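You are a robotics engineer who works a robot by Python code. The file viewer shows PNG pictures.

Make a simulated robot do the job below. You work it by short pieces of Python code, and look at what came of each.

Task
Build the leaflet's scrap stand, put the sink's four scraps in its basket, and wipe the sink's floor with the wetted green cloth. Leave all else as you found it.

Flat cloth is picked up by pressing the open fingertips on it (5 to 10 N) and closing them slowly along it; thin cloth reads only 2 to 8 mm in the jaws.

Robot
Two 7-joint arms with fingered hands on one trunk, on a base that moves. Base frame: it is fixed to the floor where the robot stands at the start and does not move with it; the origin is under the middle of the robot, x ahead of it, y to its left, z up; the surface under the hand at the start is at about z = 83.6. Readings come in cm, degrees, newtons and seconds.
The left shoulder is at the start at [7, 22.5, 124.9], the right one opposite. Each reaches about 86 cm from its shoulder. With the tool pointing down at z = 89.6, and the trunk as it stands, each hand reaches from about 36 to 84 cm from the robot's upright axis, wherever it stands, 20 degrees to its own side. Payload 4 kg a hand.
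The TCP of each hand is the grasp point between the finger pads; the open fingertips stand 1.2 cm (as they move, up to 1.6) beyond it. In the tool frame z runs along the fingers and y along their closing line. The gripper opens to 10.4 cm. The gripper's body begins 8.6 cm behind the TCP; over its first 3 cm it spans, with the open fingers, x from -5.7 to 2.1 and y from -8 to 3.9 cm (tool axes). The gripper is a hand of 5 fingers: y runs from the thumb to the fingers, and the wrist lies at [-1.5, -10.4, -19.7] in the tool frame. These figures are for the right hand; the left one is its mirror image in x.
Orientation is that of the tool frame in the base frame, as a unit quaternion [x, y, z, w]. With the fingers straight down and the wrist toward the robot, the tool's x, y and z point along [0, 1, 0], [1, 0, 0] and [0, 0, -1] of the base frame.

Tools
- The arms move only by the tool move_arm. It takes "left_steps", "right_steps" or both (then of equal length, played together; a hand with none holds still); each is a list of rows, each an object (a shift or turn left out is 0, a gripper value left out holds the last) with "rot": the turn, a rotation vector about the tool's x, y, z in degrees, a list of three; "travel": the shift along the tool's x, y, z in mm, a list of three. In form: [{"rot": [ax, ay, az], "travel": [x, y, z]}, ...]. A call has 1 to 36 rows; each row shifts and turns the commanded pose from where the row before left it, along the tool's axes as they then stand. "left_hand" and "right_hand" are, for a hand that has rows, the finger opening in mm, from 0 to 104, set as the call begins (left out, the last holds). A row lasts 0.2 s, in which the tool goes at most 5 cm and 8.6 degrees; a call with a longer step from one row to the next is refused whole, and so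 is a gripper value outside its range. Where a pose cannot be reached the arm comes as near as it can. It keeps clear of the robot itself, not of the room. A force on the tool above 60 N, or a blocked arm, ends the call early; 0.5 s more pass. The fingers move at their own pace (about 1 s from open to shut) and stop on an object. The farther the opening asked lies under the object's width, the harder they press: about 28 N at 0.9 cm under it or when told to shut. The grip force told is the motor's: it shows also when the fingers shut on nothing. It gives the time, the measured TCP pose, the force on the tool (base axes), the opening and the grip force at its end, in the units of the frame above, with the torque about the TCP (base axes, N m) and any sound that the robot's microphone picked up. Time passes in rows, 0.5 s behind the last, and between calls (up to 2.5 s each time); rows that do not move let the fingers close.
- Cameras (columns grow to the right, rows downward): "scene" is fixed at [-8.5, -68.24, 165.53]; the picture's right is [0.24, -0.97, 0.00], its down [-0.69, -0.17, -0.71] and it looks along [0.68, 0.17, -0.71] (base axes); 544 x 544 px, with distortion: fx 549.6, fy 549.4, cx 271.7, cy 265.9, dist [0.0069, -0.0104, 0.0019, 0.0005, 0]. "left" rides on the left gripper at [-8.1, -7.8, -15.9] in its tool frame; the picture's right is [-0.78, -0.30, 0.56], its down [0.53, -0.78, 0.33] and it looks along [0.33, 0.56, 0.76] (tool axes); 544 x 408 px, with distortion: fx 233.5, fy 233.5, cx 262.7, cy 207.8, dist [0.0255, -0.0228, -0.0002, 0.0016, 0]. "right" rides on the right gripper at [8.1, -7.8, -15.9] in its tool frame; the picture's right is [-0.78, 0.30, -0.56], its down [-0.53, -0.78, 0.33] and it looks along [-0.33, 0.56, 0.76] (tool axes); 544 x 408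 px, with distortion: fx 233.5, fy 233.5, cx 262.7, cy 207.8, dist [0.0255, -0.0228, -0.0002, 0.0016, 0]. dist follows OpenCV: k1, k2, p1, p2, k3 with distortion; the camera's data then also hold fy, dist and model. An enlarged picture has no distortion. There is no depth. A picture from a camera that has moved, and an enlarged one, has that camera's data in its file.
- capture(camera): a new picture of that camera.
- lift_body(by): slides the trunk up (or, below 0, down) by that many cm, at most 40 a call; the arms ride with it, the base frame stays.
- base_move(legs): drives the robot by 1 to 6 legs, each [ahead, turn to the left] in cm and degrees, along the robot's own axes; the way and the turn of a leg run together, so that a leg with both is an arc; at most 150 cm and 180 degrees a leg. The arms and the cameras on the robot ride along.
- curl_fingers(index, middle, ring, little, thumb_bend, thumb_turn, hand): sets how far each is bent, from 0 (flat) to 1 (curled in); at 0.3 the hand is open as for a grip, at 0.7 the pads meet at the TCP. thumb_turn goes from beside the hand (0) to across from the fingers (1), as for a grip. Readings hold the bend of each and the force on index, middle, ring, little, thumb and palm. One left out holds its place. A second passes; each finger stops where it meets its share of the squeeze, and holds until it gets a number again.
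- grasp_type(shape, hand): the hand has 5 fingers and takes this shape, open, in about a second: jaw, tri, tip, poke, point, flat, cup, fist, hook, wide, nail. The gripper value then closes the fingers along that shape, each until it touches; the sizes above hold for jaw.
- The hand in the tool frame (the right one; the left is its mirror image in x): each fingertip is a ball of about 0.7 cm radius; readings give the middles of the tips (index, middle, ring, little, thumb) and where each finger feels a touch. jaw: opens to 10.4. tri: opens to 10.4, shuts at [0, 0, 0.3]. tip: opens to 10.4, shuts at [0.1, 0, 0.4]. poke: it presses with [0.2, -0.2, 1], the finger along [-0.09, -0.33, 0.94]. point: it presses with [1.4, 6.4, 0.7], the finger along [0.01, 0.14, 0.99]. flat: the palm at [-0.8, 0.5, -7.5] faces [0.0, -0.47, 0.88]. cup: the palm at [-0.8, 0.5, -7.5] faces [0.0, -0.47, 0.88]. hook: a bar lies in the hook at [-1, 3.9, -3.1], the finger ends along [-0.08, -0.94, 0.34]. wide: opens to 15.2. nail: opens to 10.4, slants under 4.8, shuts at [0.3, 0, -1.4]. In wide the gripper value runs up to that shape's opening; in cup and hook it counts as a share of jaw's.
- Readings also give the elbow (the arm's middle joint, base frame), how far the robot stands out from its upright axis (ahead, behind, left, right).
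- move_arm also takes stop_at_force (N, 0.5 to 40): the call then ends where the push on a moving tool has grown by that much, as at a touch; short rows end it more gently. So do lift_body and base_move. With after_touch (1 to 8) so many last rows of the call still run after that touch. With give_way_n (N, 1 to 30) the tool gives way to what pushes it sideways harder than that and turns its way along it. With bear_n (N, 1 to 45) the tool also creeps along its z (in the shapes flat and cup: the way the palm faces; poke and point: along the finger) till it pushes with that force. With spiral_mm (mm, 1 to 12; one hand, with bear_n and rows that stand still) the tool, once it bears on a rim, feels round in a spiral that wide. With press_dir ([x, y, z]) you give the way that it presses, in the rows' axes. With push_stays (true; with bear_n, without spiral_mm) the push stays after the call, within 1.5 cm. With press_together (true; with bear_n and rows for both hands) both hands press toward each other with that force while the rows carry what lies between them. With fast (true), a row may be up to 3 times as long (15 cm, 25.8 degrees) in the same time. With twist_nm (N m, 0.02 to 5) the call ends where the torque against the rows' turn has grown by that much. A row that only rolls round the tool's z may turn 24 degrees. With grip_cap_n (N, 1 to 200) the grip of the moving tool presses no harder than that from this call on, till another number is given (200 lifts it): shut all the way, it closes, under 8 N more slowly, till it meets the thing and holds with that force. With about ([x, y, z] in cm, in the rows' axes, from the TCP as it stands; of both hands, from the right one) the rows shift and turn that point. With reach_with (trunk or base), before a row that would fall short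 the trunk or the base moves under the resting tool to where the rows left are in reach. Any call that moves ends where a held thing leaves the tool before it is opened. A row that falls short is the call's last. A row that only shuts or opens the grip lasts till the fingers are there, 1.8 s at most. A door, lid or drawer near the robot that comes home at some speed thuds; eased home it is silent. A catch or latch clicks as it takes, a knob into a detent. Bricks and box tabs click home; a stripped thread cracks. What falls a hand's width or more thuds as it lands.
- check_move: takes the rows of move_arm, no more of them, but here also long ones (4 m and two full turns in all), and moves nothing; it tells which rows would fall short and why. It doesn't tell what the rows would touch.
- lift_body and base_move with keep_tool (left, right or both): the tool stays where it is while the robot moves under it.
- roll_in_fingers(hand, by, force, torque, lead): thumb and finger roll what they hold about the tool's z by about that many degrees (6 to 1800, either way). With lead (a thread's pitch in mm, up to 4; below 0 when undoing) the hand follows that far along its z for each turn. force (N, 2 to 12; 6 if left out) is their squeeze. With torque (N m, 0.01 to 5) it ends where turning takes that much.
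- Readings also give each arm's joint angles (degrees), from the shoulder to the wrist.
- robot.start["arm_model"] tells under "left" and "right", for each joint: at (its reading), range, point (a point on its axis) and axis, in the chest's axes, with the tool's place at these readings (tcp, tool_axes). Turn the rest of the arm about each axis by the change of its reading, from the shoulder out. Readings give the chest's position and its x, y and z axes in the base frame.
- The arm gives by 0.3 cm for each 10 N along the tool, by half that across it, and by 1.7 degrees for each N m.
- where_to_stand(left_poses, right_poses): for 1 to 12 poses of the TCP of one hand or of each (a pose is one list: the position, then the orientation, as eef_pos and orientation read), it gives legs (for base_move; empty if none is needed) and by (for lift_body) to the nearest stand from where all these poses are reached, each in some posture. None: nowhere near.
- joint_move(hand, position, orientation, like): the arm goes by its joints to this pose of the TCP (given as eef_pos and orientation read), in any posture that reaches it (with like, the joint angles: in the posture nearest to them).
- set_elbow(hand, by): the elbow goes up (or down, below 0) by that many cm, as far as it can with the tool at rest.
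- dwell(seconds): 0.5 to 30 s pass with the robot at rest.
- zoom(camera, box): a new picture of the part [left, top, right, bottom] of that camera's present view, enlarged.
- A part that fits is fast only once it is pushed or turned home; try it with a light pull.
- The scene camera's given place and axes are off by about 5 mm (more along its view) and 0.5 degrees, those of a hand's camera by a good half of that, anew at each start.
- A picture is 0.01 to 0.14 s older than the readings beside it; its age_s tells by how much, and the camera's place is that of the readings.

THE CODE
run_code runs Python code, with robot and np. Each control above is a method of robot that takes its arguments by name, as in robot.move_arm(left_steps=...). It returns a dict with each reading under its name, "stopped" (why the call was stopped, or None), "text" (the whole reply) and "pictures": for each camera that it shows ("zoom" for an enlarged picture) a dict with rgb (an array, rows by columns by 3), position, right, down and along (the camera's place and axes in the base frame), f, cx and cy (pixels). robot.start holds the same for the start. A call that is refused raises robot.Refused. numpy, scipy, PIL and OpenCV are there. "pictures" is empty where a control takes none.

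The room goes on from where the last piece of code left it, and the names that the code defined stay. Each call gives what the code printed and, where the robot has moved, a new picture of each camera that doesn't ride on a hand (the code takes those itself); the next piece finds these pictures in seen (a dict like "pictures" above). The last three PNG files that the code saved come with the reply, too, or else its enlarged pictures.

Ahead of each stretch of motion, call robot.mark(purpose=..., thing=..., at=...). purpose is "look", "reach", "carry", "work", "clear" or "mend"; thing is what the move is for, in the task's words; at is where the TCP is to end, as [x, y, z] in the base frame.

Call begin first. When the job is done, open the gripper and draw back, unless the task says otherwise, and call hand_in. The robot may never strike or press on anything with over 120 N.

Request:
begin()

```text
The code runs in /workdir/runs/start0.
time_s: 0.0
left_eef_pos: [62.2, -0.74, 109.39]
left_orientation: [0.707, 0.707, 0.0, 0.0]
left_ft_force: [0.7, 0.4, -0.2]
left_ft_torque: [0.0, 0.04, 0.01]
left_width: 10.37
left_gripper_force: 0.1
left_shape: jaw
left_bend: [0.3, 0.3, 0.3, 0.3, 0.3, 0.97]
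left_finger forces: [0.1, 0.1, 0.0, 0.0, 0.1, 0.0]
left_fingertips: [[-0.57, 5.79, 0.28], [1.12, 5.91, 0.4], [2.77, 5.99, 0.02], [4.29, 5.72, -1.9], [0.03, -5.91, 0.15]]
left_joint angles: [61.9, -0.5, -40.8, 85.0, 16.2, -104.2, 42.2]
left_elbow: [36.95, 20.79, 111.0]
right_eef_pos: [40.81, -45.39, 108.5]
right_orientation: [0.707, 0.707, 0.0, 0.0]
right_ft_force: [-0.6, -0.5, -1.2]
right_ft_torque: [-0.04, 0.01, 0.04]
right_width: 10.39
right_gripper_force: 0.1
right_shape: jaw
right_bend: [0.3, 0.3, 0.3, 0.3, 0.3, 0.97]
right_finger forces: [0.0, 0.0, 0.0, 0.1, 0.1, 0.0]
right_fingertips: [[0.69, 5.81, 0.32], [-1.07, 5.8, 0.34], [-2.7, 5.91, 0.02], [-4.32, 5.75, -1.91], [0.01, -5.84, 0.13]]
right_joint angles: [-4.1, 146.6, -37.2, 123.3, 33.9, 6.9, 98.1]
right_elbow: [10.42, -41.69, 151.75]
trunk travel left (down, up): [-74.4, 19.6]
robot x, y, heading: [0.26, -0.26, 0.3]
stands out: [69.8, 27.0, 30.8, 51.7]
chest position: [0.04, 0.02, 124.95]
chest axes: [[1.0, 0.0, -0.0002], [0.0, 1.0, 0.0002], [0.0002, -0.0002, 1.0]]
at 0 s; pictures: scene
```

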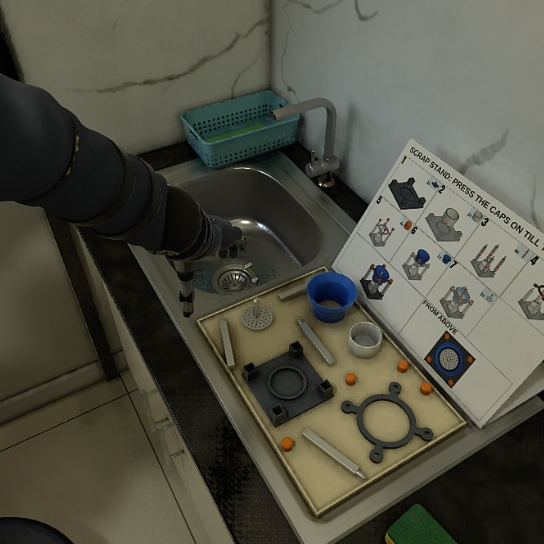

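```python
from PIL import Image
import cv2, json
def save(p,name,scale=1):
    im=Image.fromarray(np.asarray(p['rgb']).astype(np.uint8))
    if scale!=1: im=im.resize((int(im.width*scale),int(im.height*scale)),Image.LANCZOS)
    im.save(name)
print(robot.start.keys())
print({k:v for k,v in robot.start['pictures']['scene'].items() if k!='rgb'})
print(robot.start['arm_model'])
z=robot.zoom(camera='scene',box=[330,130,544,430])
print({k:(v if k!='rgb' else v.shape) for k,v in z['pictures']['zoom'].items()})
save(z['pictures']['zoom'],'z1.png')
l=robot.capture(camera='left'); r=robot.capture(camera='right')
save(l['pictures']['left'],'l.png',2); save(r['pictures']['right'],'r.png',2)
```

```text
dict_keys(['stopped', 'text', 'time_s', 'left_eef_pos', 'left_orientation', 'left_ft_force', 'left_ft_torque', 'left_width', 'left_gripper_force', 'left_shape', 'left_bend', 'left_finger forces', 'left_fingertips', 'left_joint angles', 'left_elbow', 'right_eef_pos', 'right_orientation', 'right_ft_force', 'right_ft_torque', 'right_width', 'right_gripper_force', 'right_shape', 'right_bend', 'right_finger forces', 'right_fingertips', 'right_joint angles', 'right_elbow', 'trunk travel left (down, up)', 'robot x, y, heading', 'stands out', 'chest position', 'chest axes', 'pictures', 'arm_model'])
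{'position': array([ -8.5 , -68.24, 165.53]), 'right': array([ 0.2435, -0.9699,  0.    ]), 'down': array([-0.6869, -0.1725, -0.706 ]), 'along': array([ 0.6847,  0.1719, -0.7082]), 'f': 549.6, 'cx': 271.7, 'cy': 265.9, 'fy': 549.4, 'dist': array([ 0.0069, -0.0104,  0.0019,  0.0005,  0.    ]), 'model': 'radial', 'age_s': 0.09}
{'left': {'at': [61.94, -0.45, -40.81, 85.04, 16.17, -104.15, 42.24], 'range': [[-66.0, 170.0], [-23.0, 147.0], [-147.0, 147.0], [2.0, 144.0], [-164.0, 164.0], [-115.0, 115.0], [-172.0, 172.0]], 'point': [[6.98, 15.52, 0.01], [6.98, 22.52, 0.0], [15.71, 22.44, -4.65], [36.8, 20.95, -14.17], [42.73, 14.58, -9.0], [51.72, 0.84, 4.22], [55.03, 0.85, -0.17]], 'axis': [[0.0, -1.0, 0.0002], [0.4703, 0.0001, 0.8825], [-0.8825, 0.008, 0.4703], [-0.3127, -0.7569, -0.5739], [-0.4264, 0.6517, -0.6273], [-0.5367, -0.7405, -0.4045], [-0.6018, -0.0001, 0.7986]], 'slides': [False, False, False, False, False, False, False], 'tcp': [62.16, -0.65, -15.51], 'tool_axes': [[-0.0003, 1.0, -0.0001], [1.0, 0.0003, 0.0], [0.0, -0.0001, -1.0]]}, 'right': {'at': [-4.13, 146.63, -37.25, 123.3, 33.91, 6.94, 98.1], 'range': [[-66.0, 170.0], [-23.0, 147.0], [-147.0, 147.0], [2.0, 144.0], [-164.0, 164.0], [-115.0, 115.0], [-172.0, 172.0]], 'point': [[6.98, -15.48, 0.01], [6.98, -22.48, 0.01], [7.57, -27.92, 8.26], [10.5, -41.64, 26.72], [17.5, -44.31, 19.92], [30.37, -46.85, 3.43], [33.68, -46.85, -0.97]], 'axis': [[0.0, -1.0, 0.0002], [-0.9974, 0.0, 0.0719], [0.06, -0.5499, 0.8331], [0.6351, 0.6649, 0.3931], [0.6107, -0.1205, -0.7827], [0.791, 0.1405, 0.5955], [0.6016, -0.0008, -0.7988]], 'slides': [False, False, False, False, False, False, False], 'tcp': [40.81, -45.37, -16.3], 'tool_axes': [[0.0008, 1.0, -0.0004], [1.0, -0.0008, -0.0003], [-0.0003, -0.0004, -1.0]]}}
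{'position': array([ -8.5 , -68.24, 165.53]), 'right': array([ 0.2435, -0.9699,  0.    ]), 'down': array([-0.6869, -0.1725, -0.706 ]), 'along': array([ 0.6847,  0.1719, -0.7082]), 'f': 997.0, 'cx': 39.8, 'cy': 246.9, 'age_s': 0.09, 'rgb': (544, 544, 3)}
at 0 s; pictures: z1.png, l.png, r.png
```

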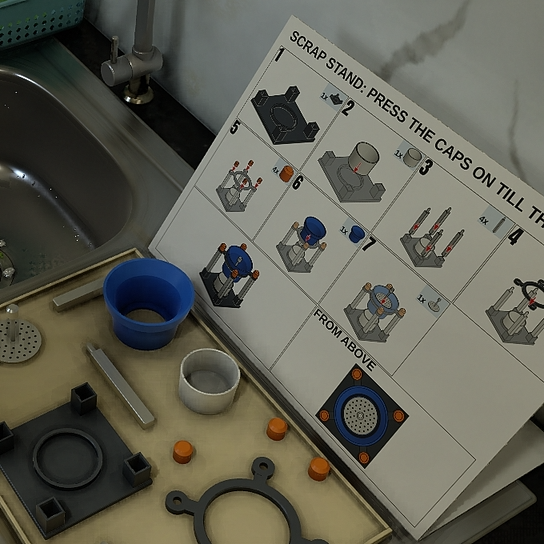

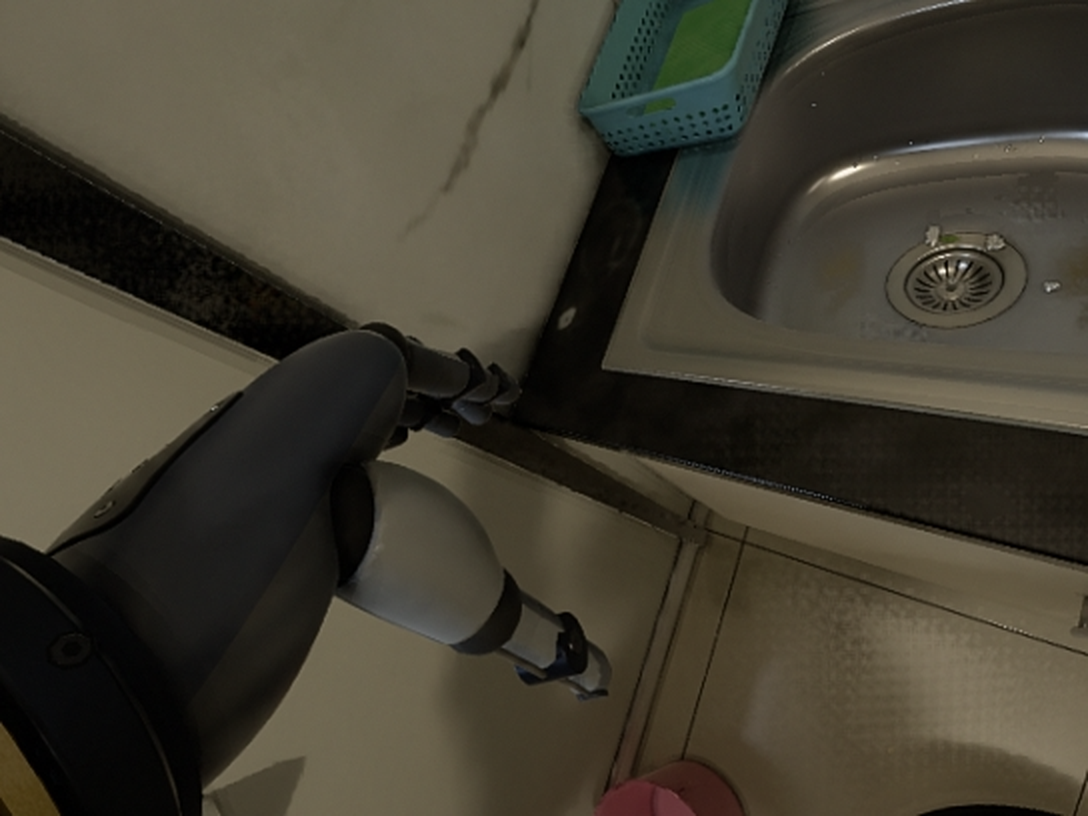

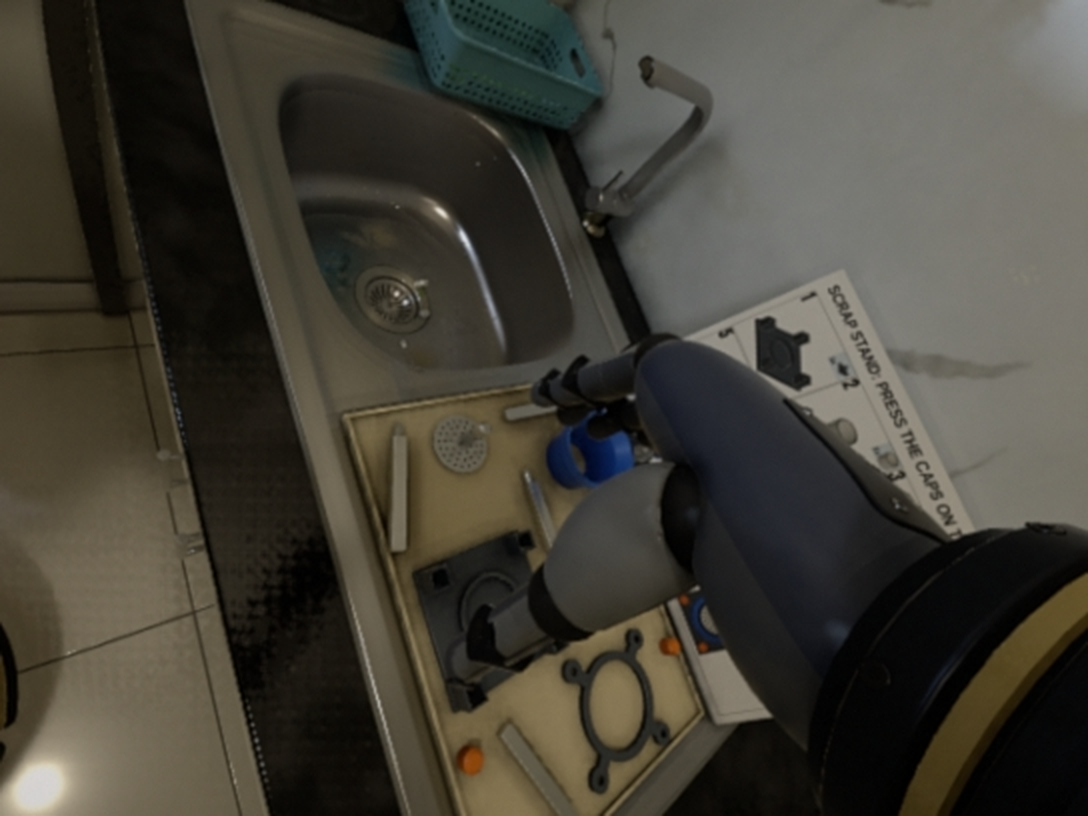

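```python
def zoom(cam,box,name,scale=2):
    z=robot.zoom(camera=cam,box=box)['pictures']['zoom']
    save(z,name,scale); return z
zoom('scene',[360,140,480,260],'z1.png')
zoom('scene',[434,200,544,330],'z2.png')
zoom('scene',[345,230,490,390],'z3.png')
```

```text
at 0 s; pictures: z1.png, z2.png, z3.png
```

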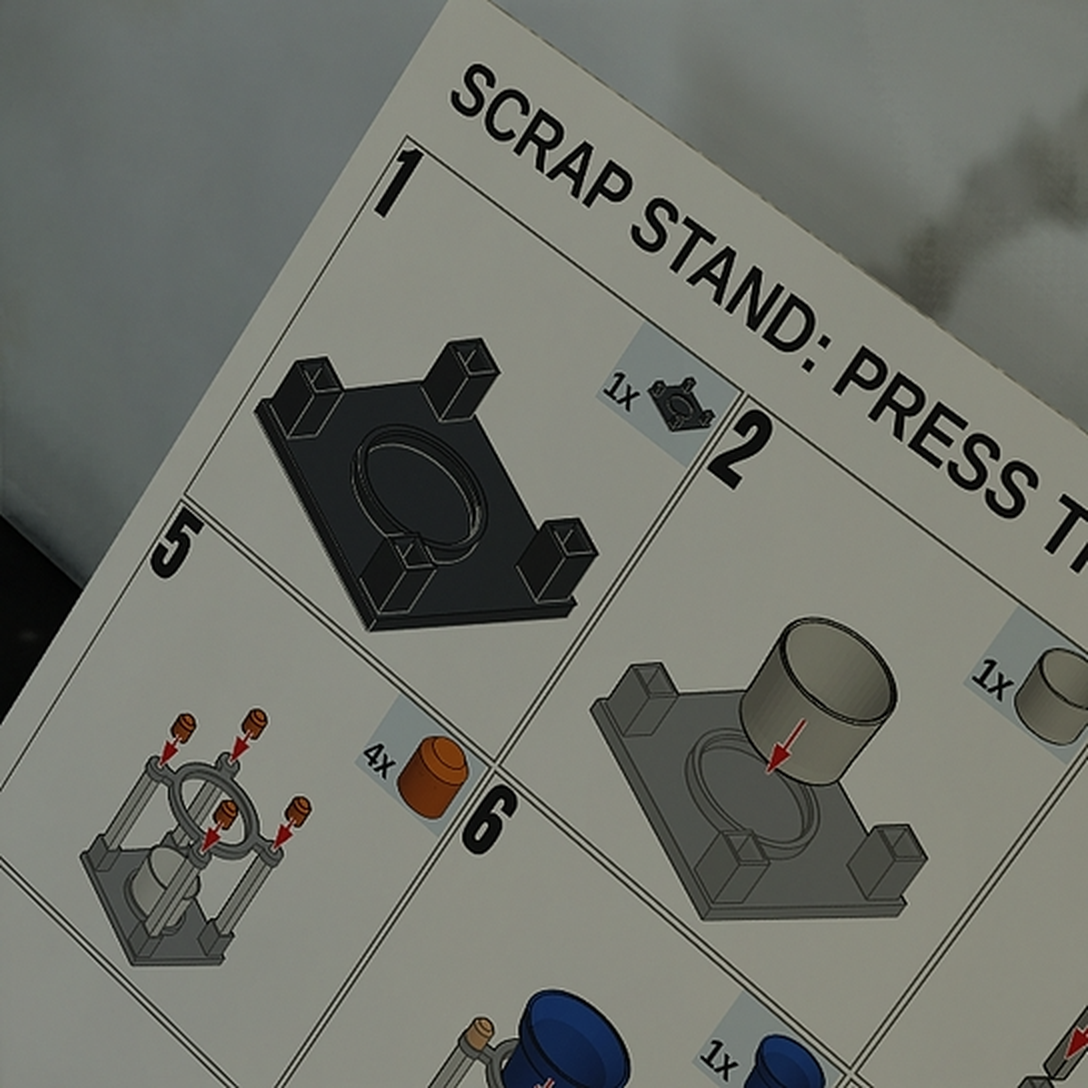

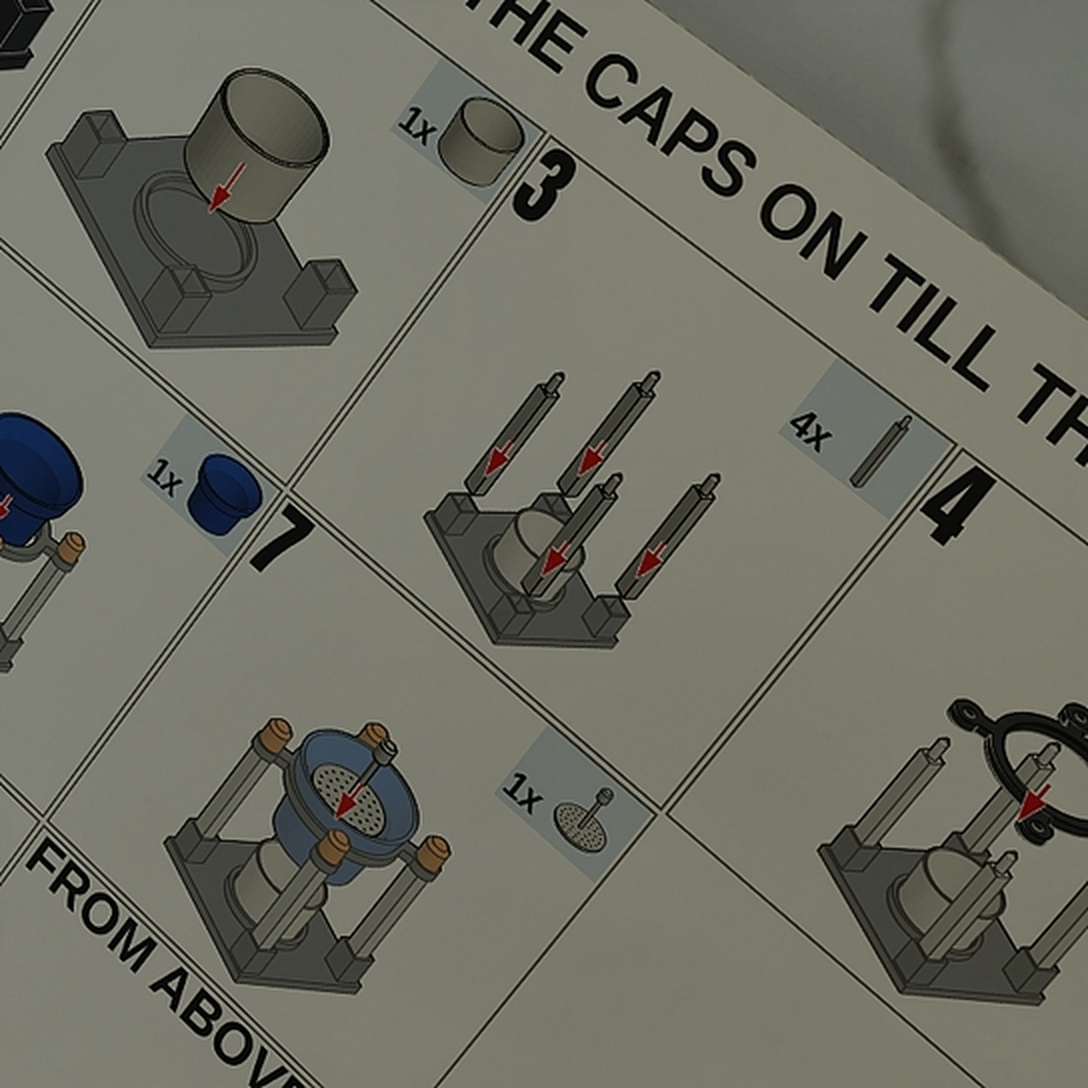

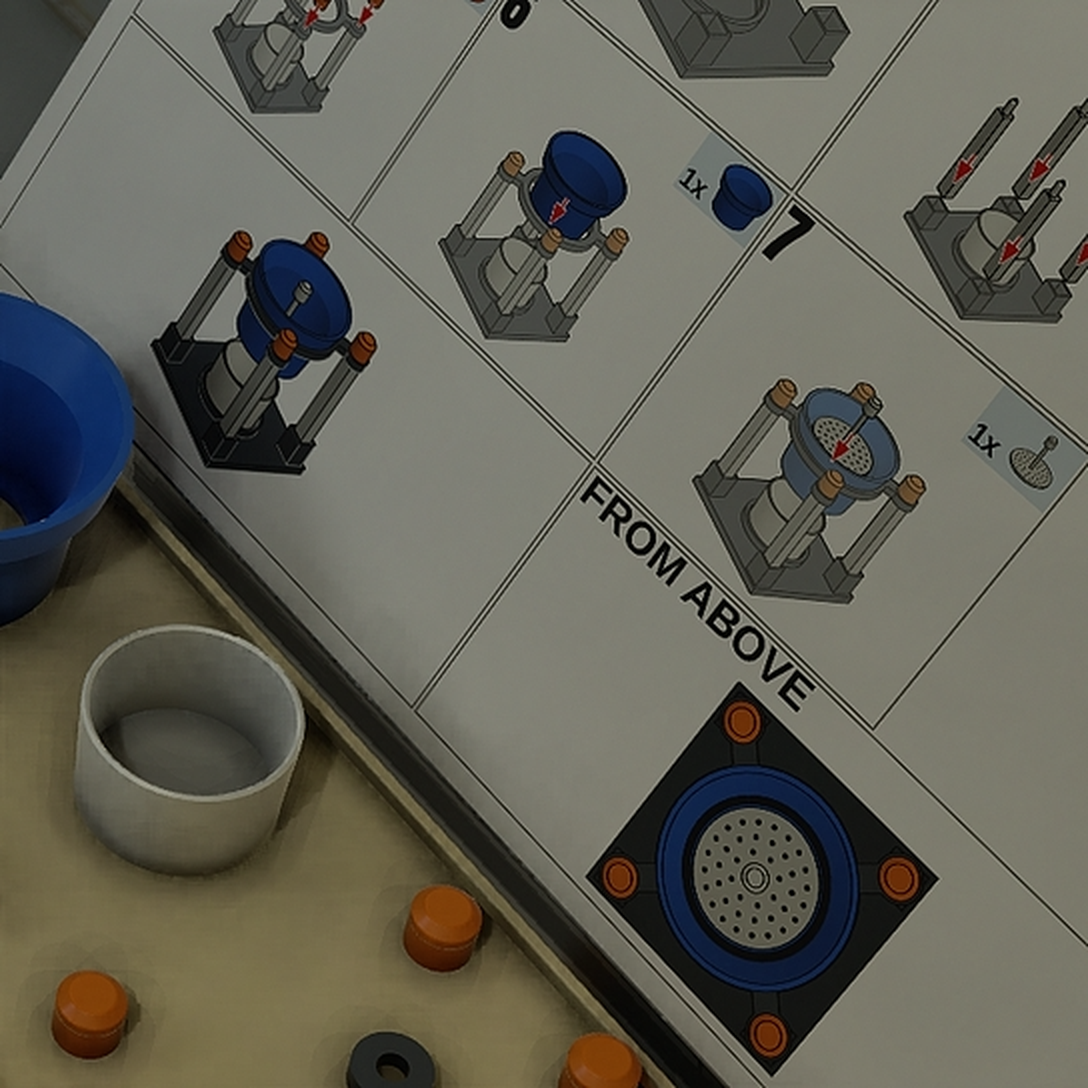

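```python
ZA=zoom('scene',[190,260,340,410],'z1.png')
ZB=zoom('scene',[290,255,440,405],'z2.png')
ZC=zoom('scene',[270,360,450,540],'z3.png')
```

```text
at 0 s; pictures: z1.png, z2.png, z3.png
```

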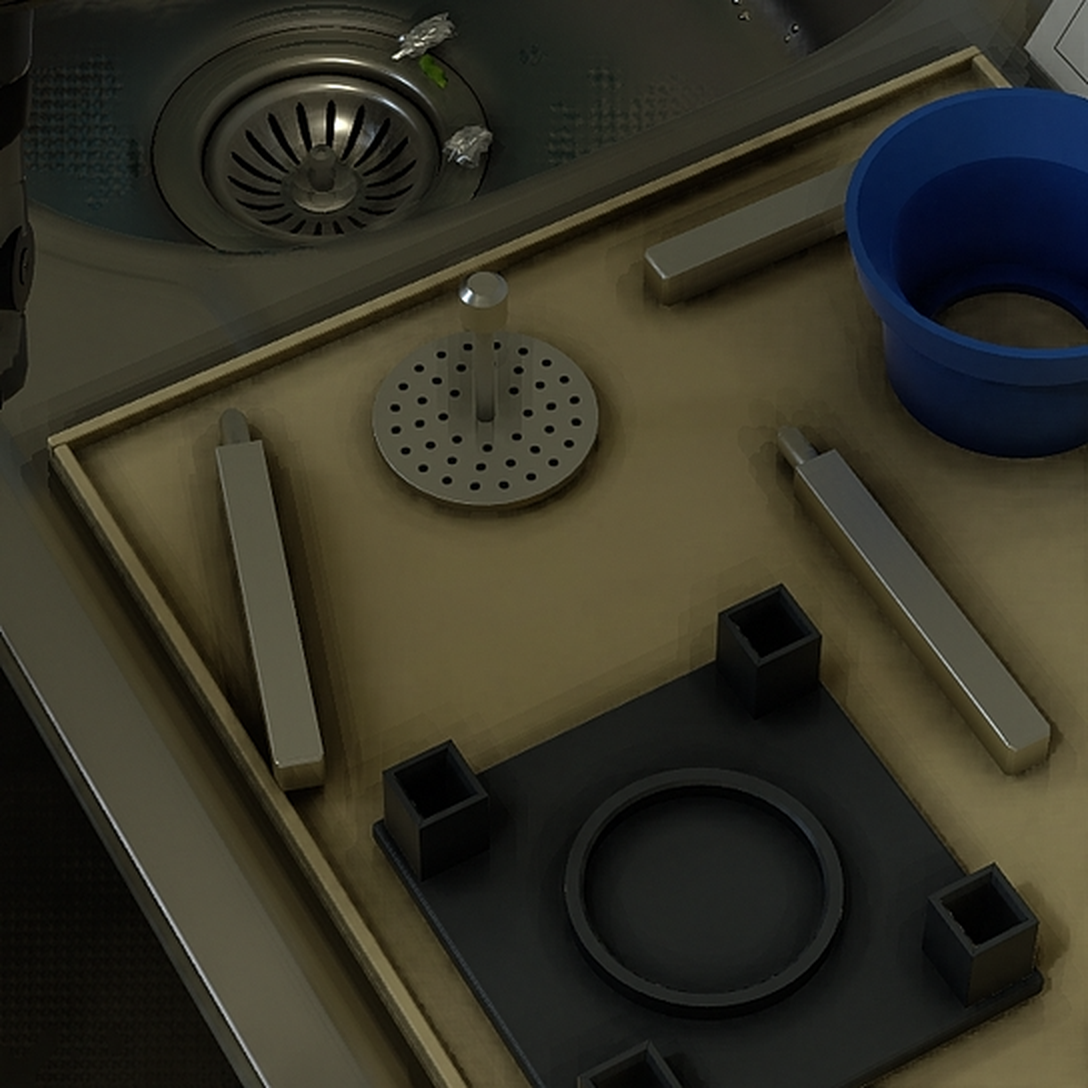

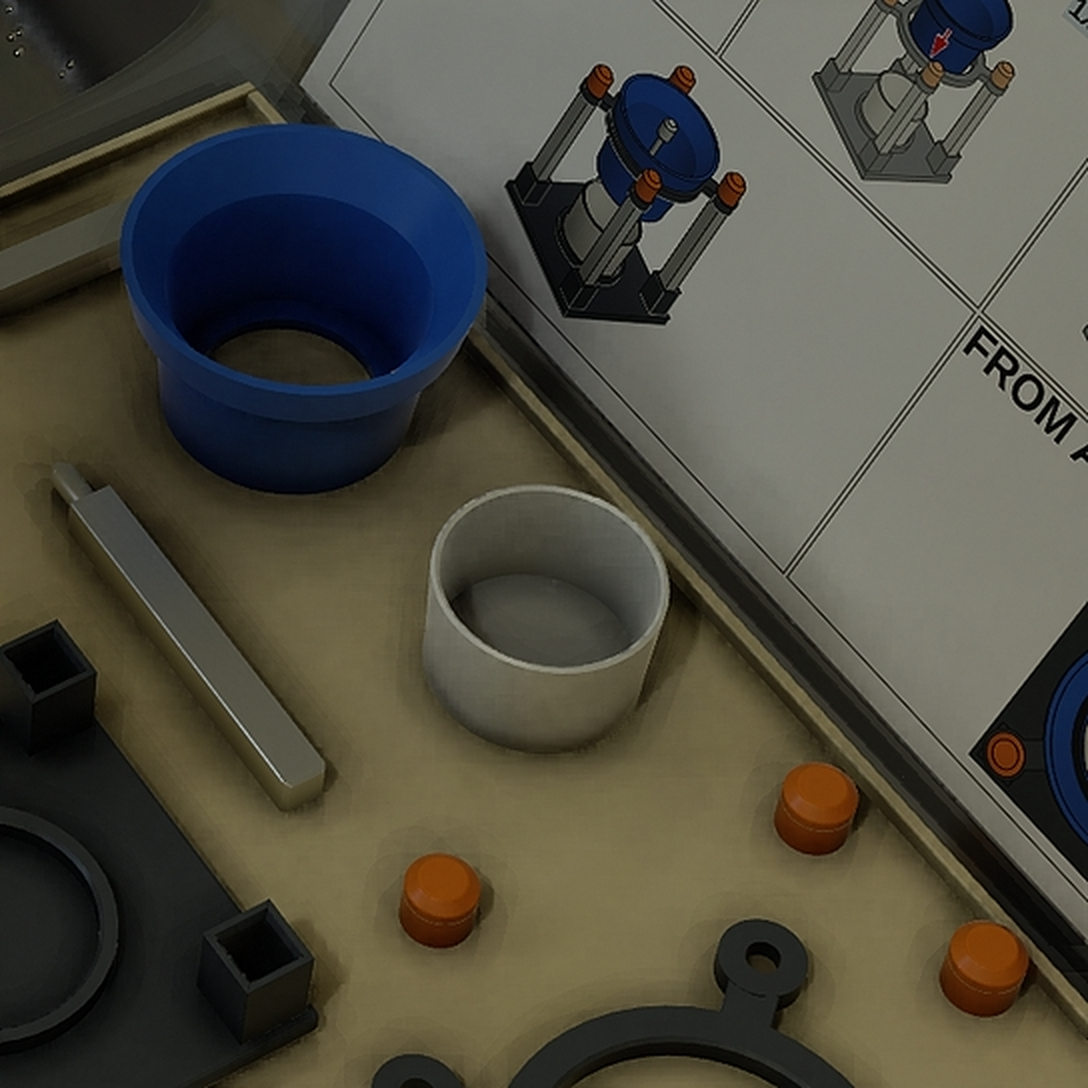

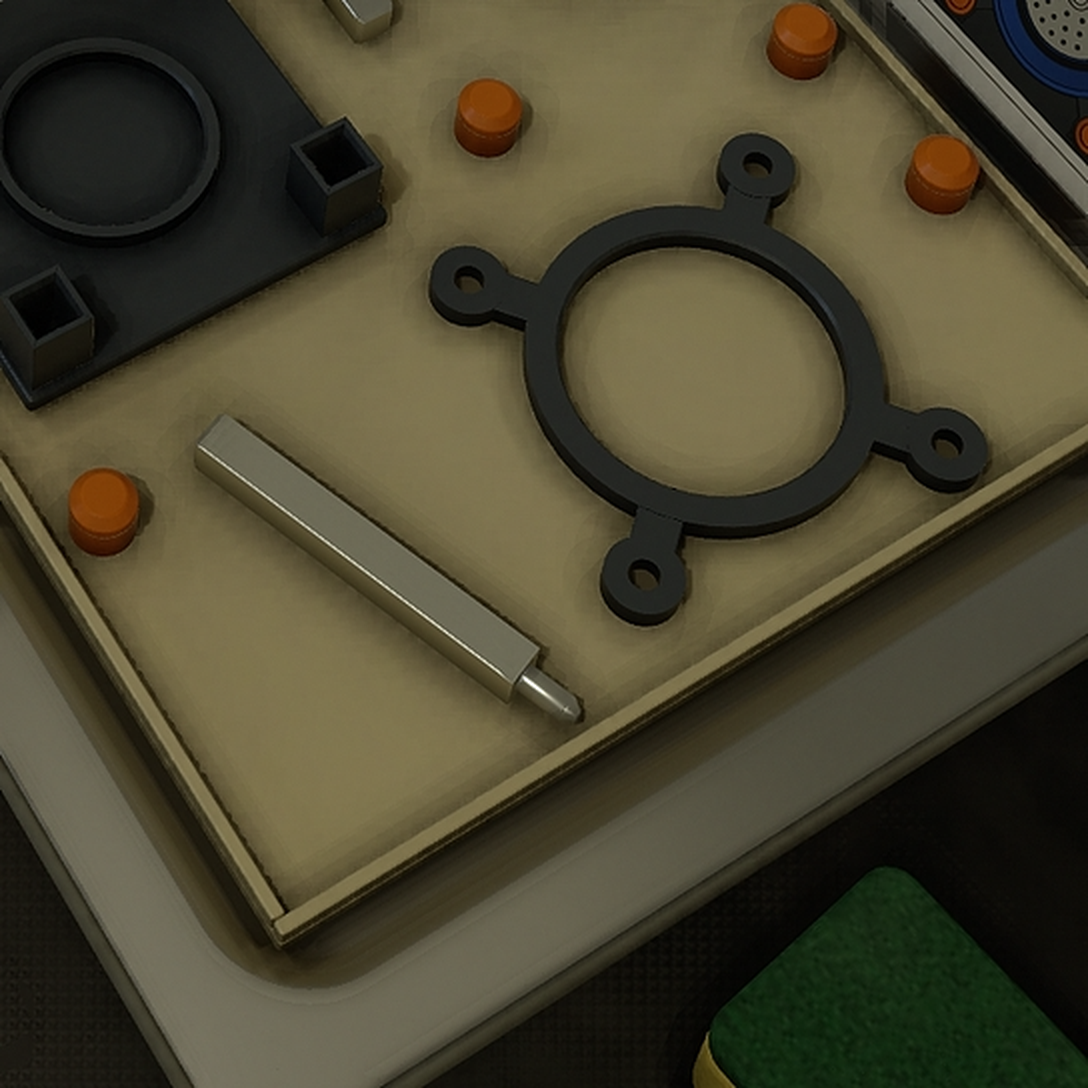

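```python
ZD=zoom('scene',[170,80,350,260],'z1.png')
ZE=zoom('left',[400,70,544,190],'z2.png')
ZF=zoom('right',[140,90,260,200],'z3.png')
```

```text
at 0 s; pictures: z1.png, z2.png, z3.png
```

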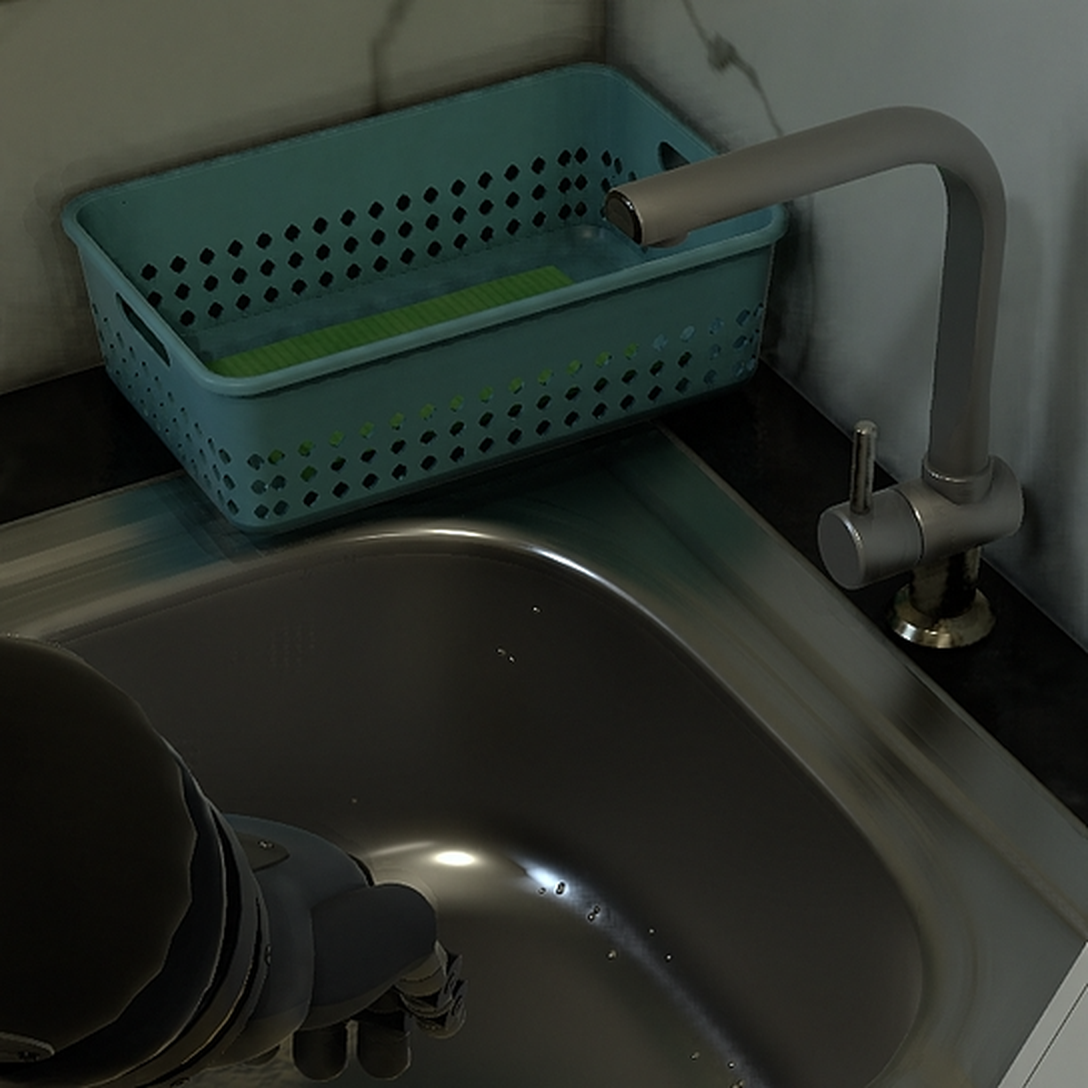

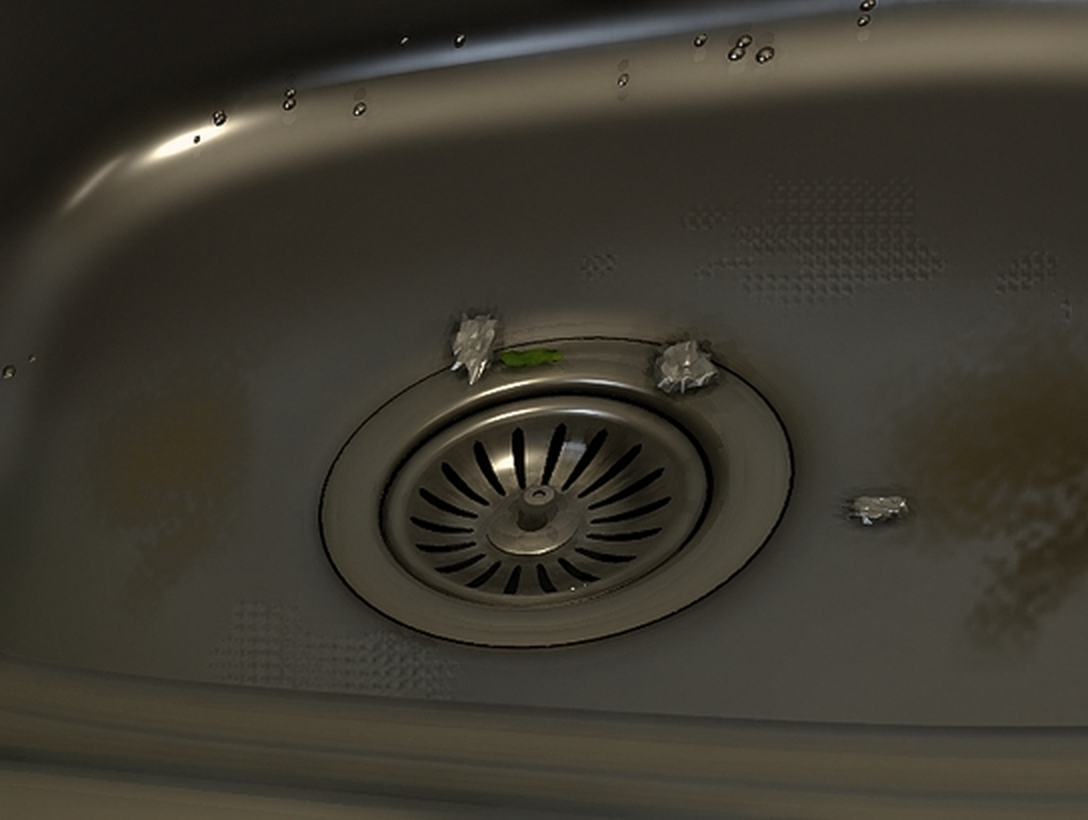

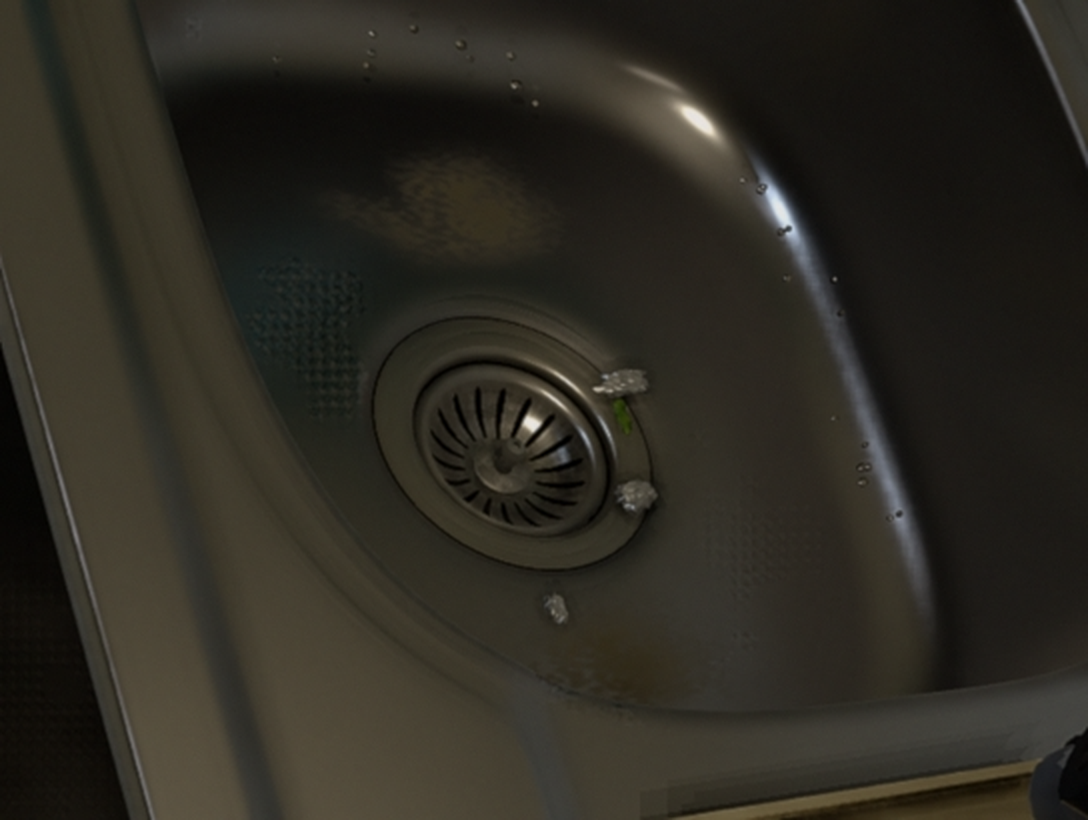

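```python
from scipy.spatial.transform import Rotation as Rot
def ray(p,u,v,s=1):
    # u,v in px of an image saved at scale s
    u=(u+0.5)/s-0.5; v=(v+0.5)/s-0.5
    fy=p.get('fy',p['f'])
    if 'dist' in p and p['dist'] is not None:
        K=np.array([[p['f'],0,p['cx']],[0,fy,p['cy']],[0,0,1.]])
        x,y=cv2.undistortPoints(np.array([[[u,v]]],float),K,np.array(p['dist'],float))[0,0]
    else:
        x=(u-p['cx'])/p['f']; y=(v-p['cy'])/fy
    d=np.array(p['along'])+x*np.array(p['right'])+y*np.array(p['down'])
    return np.array(p['position'],float), d/np.linalg.norm(d)
def onz(p,u,v,z,s=2):
    o,d=ray(p,u,v,s); return o+d*(z-o[2])/d[2]
def tri(*obs):
    A=np.zeros((3,3));b=np.zeros(3);rs=[]
    for ob in obs:
        o,d=ray(*ob) if len(ob)==4 else ray(*ob,2)
        M=np.eye(3)-np.outer(d,d);A+=M;b+=M@o;rs.append((o,M))
    X=np.linalg.solve(A,b)
    return X,[round(float(np.linalg.norm(M@(X-o))),2) for o,M in rs]
def proj(p,X,s=2):
    X=np.atleast_2d(np.array(X,float))-np.array(p['position'])
    z=X@np.array(p['along']); x=X@np.array(p['right'])/z; y=X@np.array(p['down'])/z
    if 'dist' in p and p['dist'] is not None:
        k1,k2,p1,p2,k3=p['dist']; r2=x*x+y*y; k=1+k1*r2+k2*r2*r2+k3*r2**3
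        x,y=x*k+2*p1*x*y+p2*(r2+2*x*x), y*k+p1*(r2+2*y*y)+2*p2*x*y
    u=p['f']*x+p['cx']; v=p.get('fy',p['f'])*y+p['cy']
    return np.stack([(u+0.5)*s-0.5,(v+0.5)*s-0.5],1)
np.set_printoptions(precision=2,suppress=True,linewidth=150)
R0=r['pictures']['right']; L0=l['pictures']['left']; S0=robot.start['pictures']['scene']
RA=zoom('right',[160,180,300,300],'z1.png')
RB=zoom('right',[200,290,370,408],'z2.png')
RC=zoom('right',[260,0,380,130],'z3.png')
print({k:v for k,v in RA.items() if k!='rgb'})
```

```text
{'position': array([ 33.04, -37.26, 124.54]), 'right': array([ 0.3 , -0.78,  0.56]), 'down': array([-0.78, -0.53, -0.33]), 'along': array([ 0.55, -0.33, -0.76]), 'f': 798.7, 'cx': 383.6, 'cy': 95.0, 'age_s': 0.031}
at 0 s; pictures: z1.png, z2.png, z3.png
```

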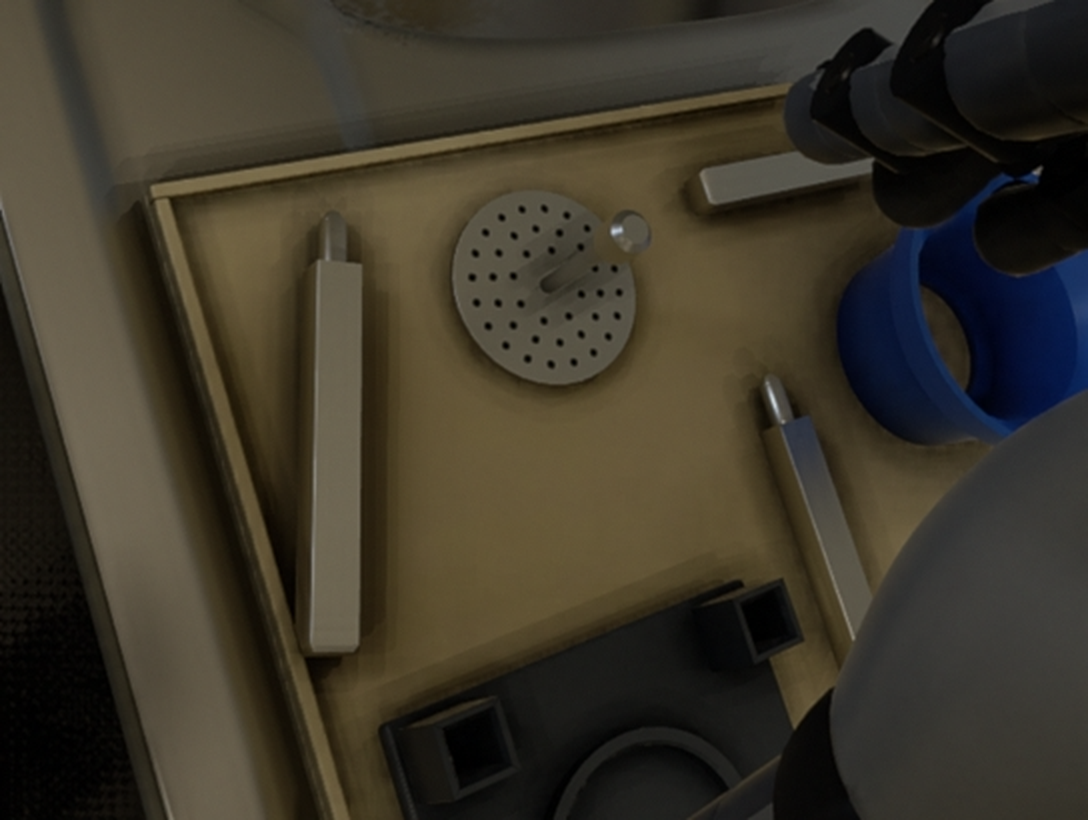

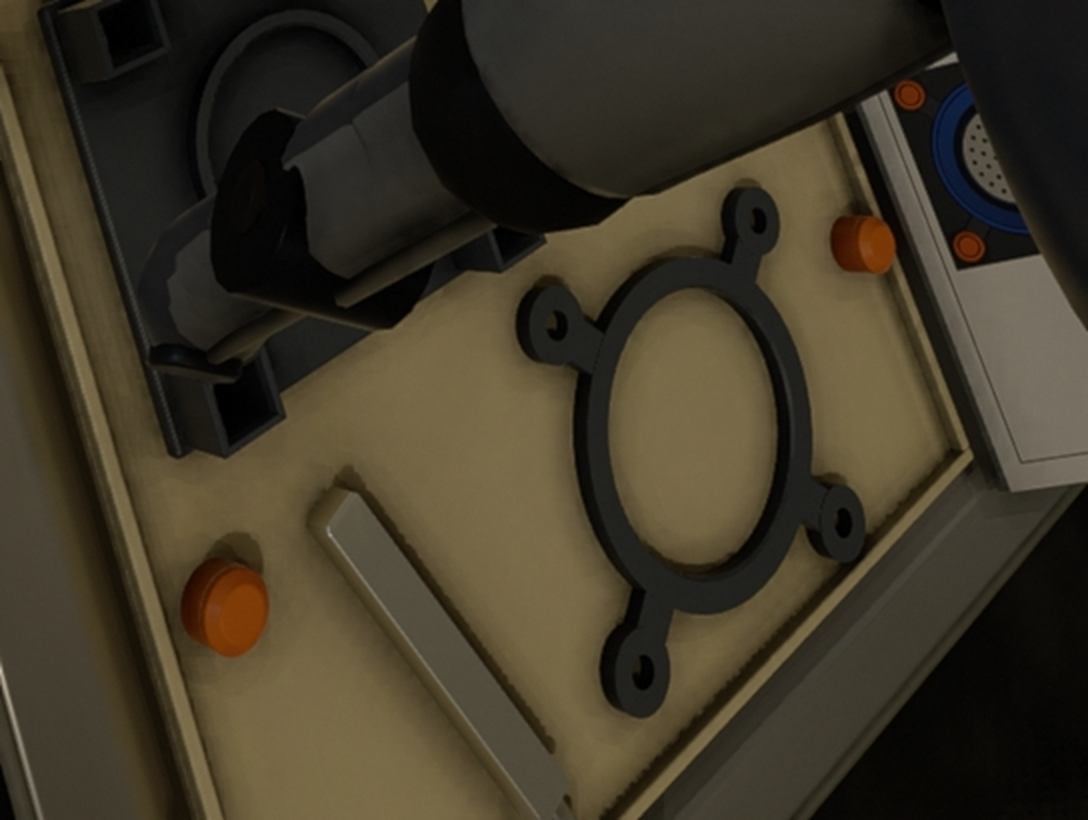

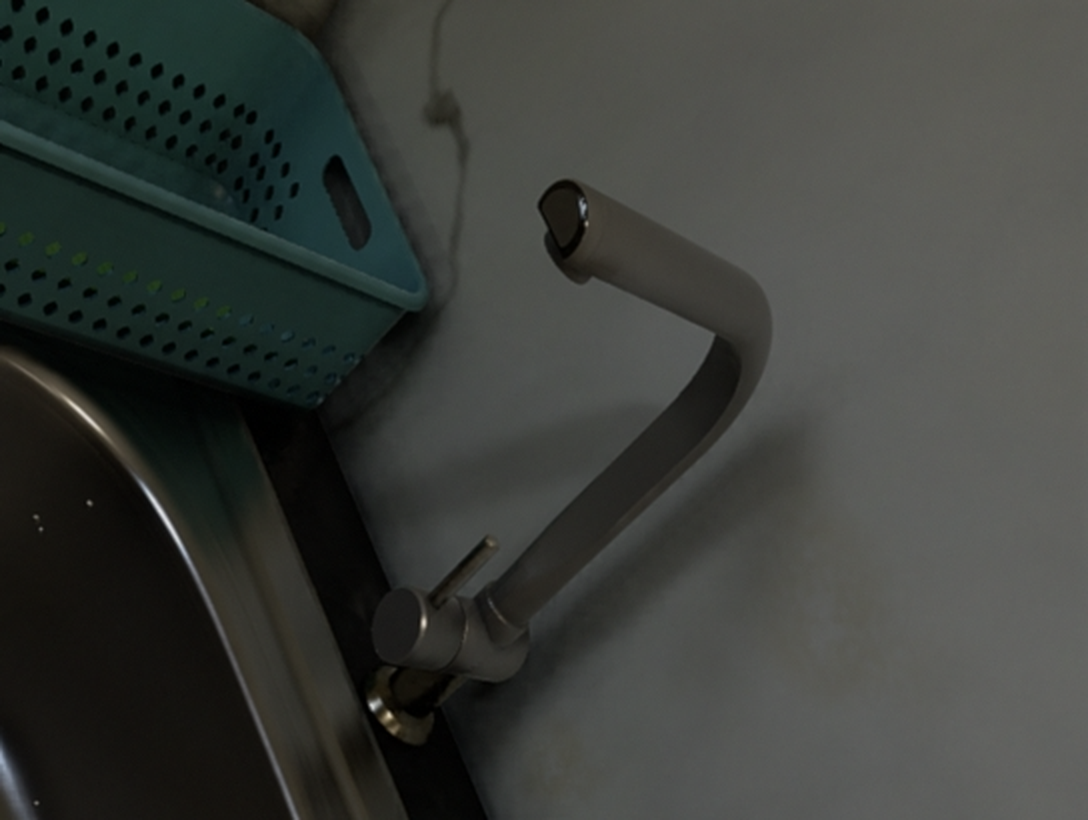

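```python
P={
'knob':[(ZA,484,290),(RA,629,232)],
'stem':[(ZA,486,418),(RA,546,284)],
'trayNL':[(ZA,50,440),(RA,152,187)],
'A1':[(ZA,217,447),(RA,316,262)],'A2':[(ZA,262,441),(RA,362,264)],
'A3':[(ZA,277,768),(RA,311,651)],'A4':[(ZA,322,758),(RA,358,651)],
'sNL1':[(ZA,384,773),(RA,437,722)],'sNL2':[(ZA,449,742),(RA,496,697)],'sNL3':[(ZA,489,794),(RA,520,768)],'sNL4':[(ZA,421,824),(RA,456,797)],
'sFL1':[(ZA,717,617),(RA,735,601)],'sFL2':[(ZA,781,585),(RA,781,579)],'sFL3':[(ZA,821,635),(RA,803,639)],'sFL4':[(ZA,757,666),(RA,756,662)],
'h1':[(ZC,468,279),(RB,555,324)],'h2':[(ZC,757,164),(RB,759,218)],'h3':[(ZC,947,442),(RB,843,522)],'h4':[(ZC,645,573),(RB,643,671)],
'cap1':[(ZC,104,494),(RB,238,613)],'cap4':[(ZC,946,159),(RB,877,246)],
'levertip':[(ZD,866,428),(RC,490,541)],'leverbase':[(ZD,860,512),(RC,436,601)],'tapface':[(ZD,840,548),(RC,397,626)],
'spoutend':[(ZD,622,213),(RC,562,216)],
'drain':[(ZA,320,153),(ZE,539,493),(ZF,517,446)],
'foil1':[(ZA,425,36),(ZE,476,345),(ZF,624,382)],
'leaf':[(ZA,433,70),(ZE,530,357),(ZF,622,415)],
'foil2':[(ZA,468,145),(ZE,686,366),(ZF,636,495)],
'foil3':[(ZE,879,508),(ZF,555,607)],
'stain1':[(ZE,170,450),(ZF,470,205)],
}
for k,v in P.items(): print(k,*tri(*v))
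```

```text
knob [ 54.94 -49.3   89.94] [0.37, 0.37]
stem [ 54.89 -49.27  85.06] [0.32, 0.32]
trayNL [ 50.82 -38.77  85.94] [0.31, 0.31]
A1 [ 51.22 -43.13  86.37] [0.38, 0.38]
A2 [ 51.86 -44.17  86.23] [0.32, 0.32]
A3 [ 42.53 -47.47  86.18] [0.27, 0.27]
A4 [ 42.98 -48.47  86.31] [0.26, 0.26]
sNL1 [ 41.91 -50.41  87.93] [0.22, 0.22]
sNL2 [ 43.1  -51.61  87.84] [0.28, 0.28]
sNL3 [ 41.91 -52.88  87.83] [0.31, 0.31]
sNL4 [ 40.67 -51.6   87.97] [0.3, 0.3]
sFL1 [ 48.21 -56.93  87.77] [0.26, 0.26]
sFL2 [ 49.55 -58.19  87.62] [0.32, 0.32]
sFL3 [ 48.35 -59.43  87.6 ] [0.31, 0.31]
sFL4 [ 47.05 -58.15  87.72] [0.28, 0.28]
h1 [ 40.37 -68.59  85.27] [0.26, 0.26]
h2 [ 46.01 -75.92  85.2 ] [0.22, 0.22]
h3 [ 38.71 -81.48  85.22] [0.23, 0.23]
h4 [ 33.14 -74.2   85.3 ] [0.23, 0.23]
cap1 [ 31.39 -60.46  86.26] [0.27, 0.27]
cap4 [ 46.94 -80.92  85.84] [0.28, 0.28]
levertip [ 99.2  -51.22  94.02] [0.31, 0.31]
leverbase [ 98.52 -51.26  90.69] [0.25, 0.25]
tapface [ 98.18 -50.65  88.92] [0.42, 0.42]
spoutend [ 90.81 -43.69 106.82] [0.29, 0.29]
drain [ 80.74 -35.95  64.82] [0.47, 0.15, 0.36]
foil1 [ 86.49 -38.06  65.42] [0.53, 0.19, 0.35]
leaf [ 85.04 -38.75  65.31] [0.53, 0.18, 0.37]
foil2 [ 81.7  -40.96  65.53] [0.49, 0.17, 0.34]
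foil3 [ 74.48 -40.65  65.24] [0.05, 0.05]
stain1 [ 89.18 -29.15  65.41] [0.24, 0.24]
at 0 s; pictures: none, as the robot has not moved
```

```python
def topview(p,z,x0,x1,y0,y1,res=0.1,grid=10,frame=None,gain=1.5):
    # image: up = +x, left = +y (or frame=(origin, ex, ey))
    xs=np.arange(x1,x0,-res); ys=np.arange(y1,y0,-res)
    Xg,Yg=np.meshgrid(xs,ys,indexing='ij')
    if frame is None: W=np.stack([Xg,Yg,np.full_like(Xg,z)],-1)
    else:
        o,ex,ey=frame; W=o[None,None,:]+Xg[...,None]*ex+Yg[...,None]*ey; W[...,2]=z
    Wf=W.reshape(-1,3)
    uv=proj(p,Wf,1); bad=((Wf-p['position'])@p['along'])<=1
    dd=(Wf-p['position']); cosang=dd@p['along']/np.linalg.norm(dd,axis=1); bad|=cosang<0.5
    uv[bad]=-10
    uv=uv.reshape(len(xs),len(ys),2).astype(np.float32)
    im=cv2.remap(np.asarray(p['rgb']).astype(np.uint8),uv[...,0],uv[...,1],cv2.INTER_CUBIC)
    im=np.clip(im.astype(float)*gain,0,255).astype(np.uint8).copy()
    if grid:
        for x in np.arange(np.ceil(x0/grid)*grid,x1,grid):
            i=int(round((x1-x)/res)); ov=im.copy(); cv2.line(ov,(0,i),(im.shape[1],i),(255,255,0),1); im=cv2.addWeighted(ov,0.35,im,0.65,0); cv2.putText(im,'%g'%x,(2,i-2),0,0.4,(255,255,0),1)
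        for y in np.arange(np.ceil(y0/grid)*grid,y1,grid):
            j=int(round((y1-y)/res)); ov=im.copy(); cv2.line(ov,(j,0),(j,im.shape[0]),(255,255,0),1); im=cv2.addWeighted(ov,0.35,im,0.65,0); cv2.putText(im,'%g'%y,(j+2,12),0,0.4,(255,255,0),1)
    return im
Image.fromarray(topview(S0,84,0,150,-120,30,0.15)).save('t1.png')
Image.fromarray(topview(R0,84,0,150,-120,30,0.15)).save('t2.png')
Image.fromarray(topview(L0,84,0,150,-100,50,0.15)).save('t3.png')
```

```text
at 0 s; pictures: t1.png, t2.png, t3.png
```

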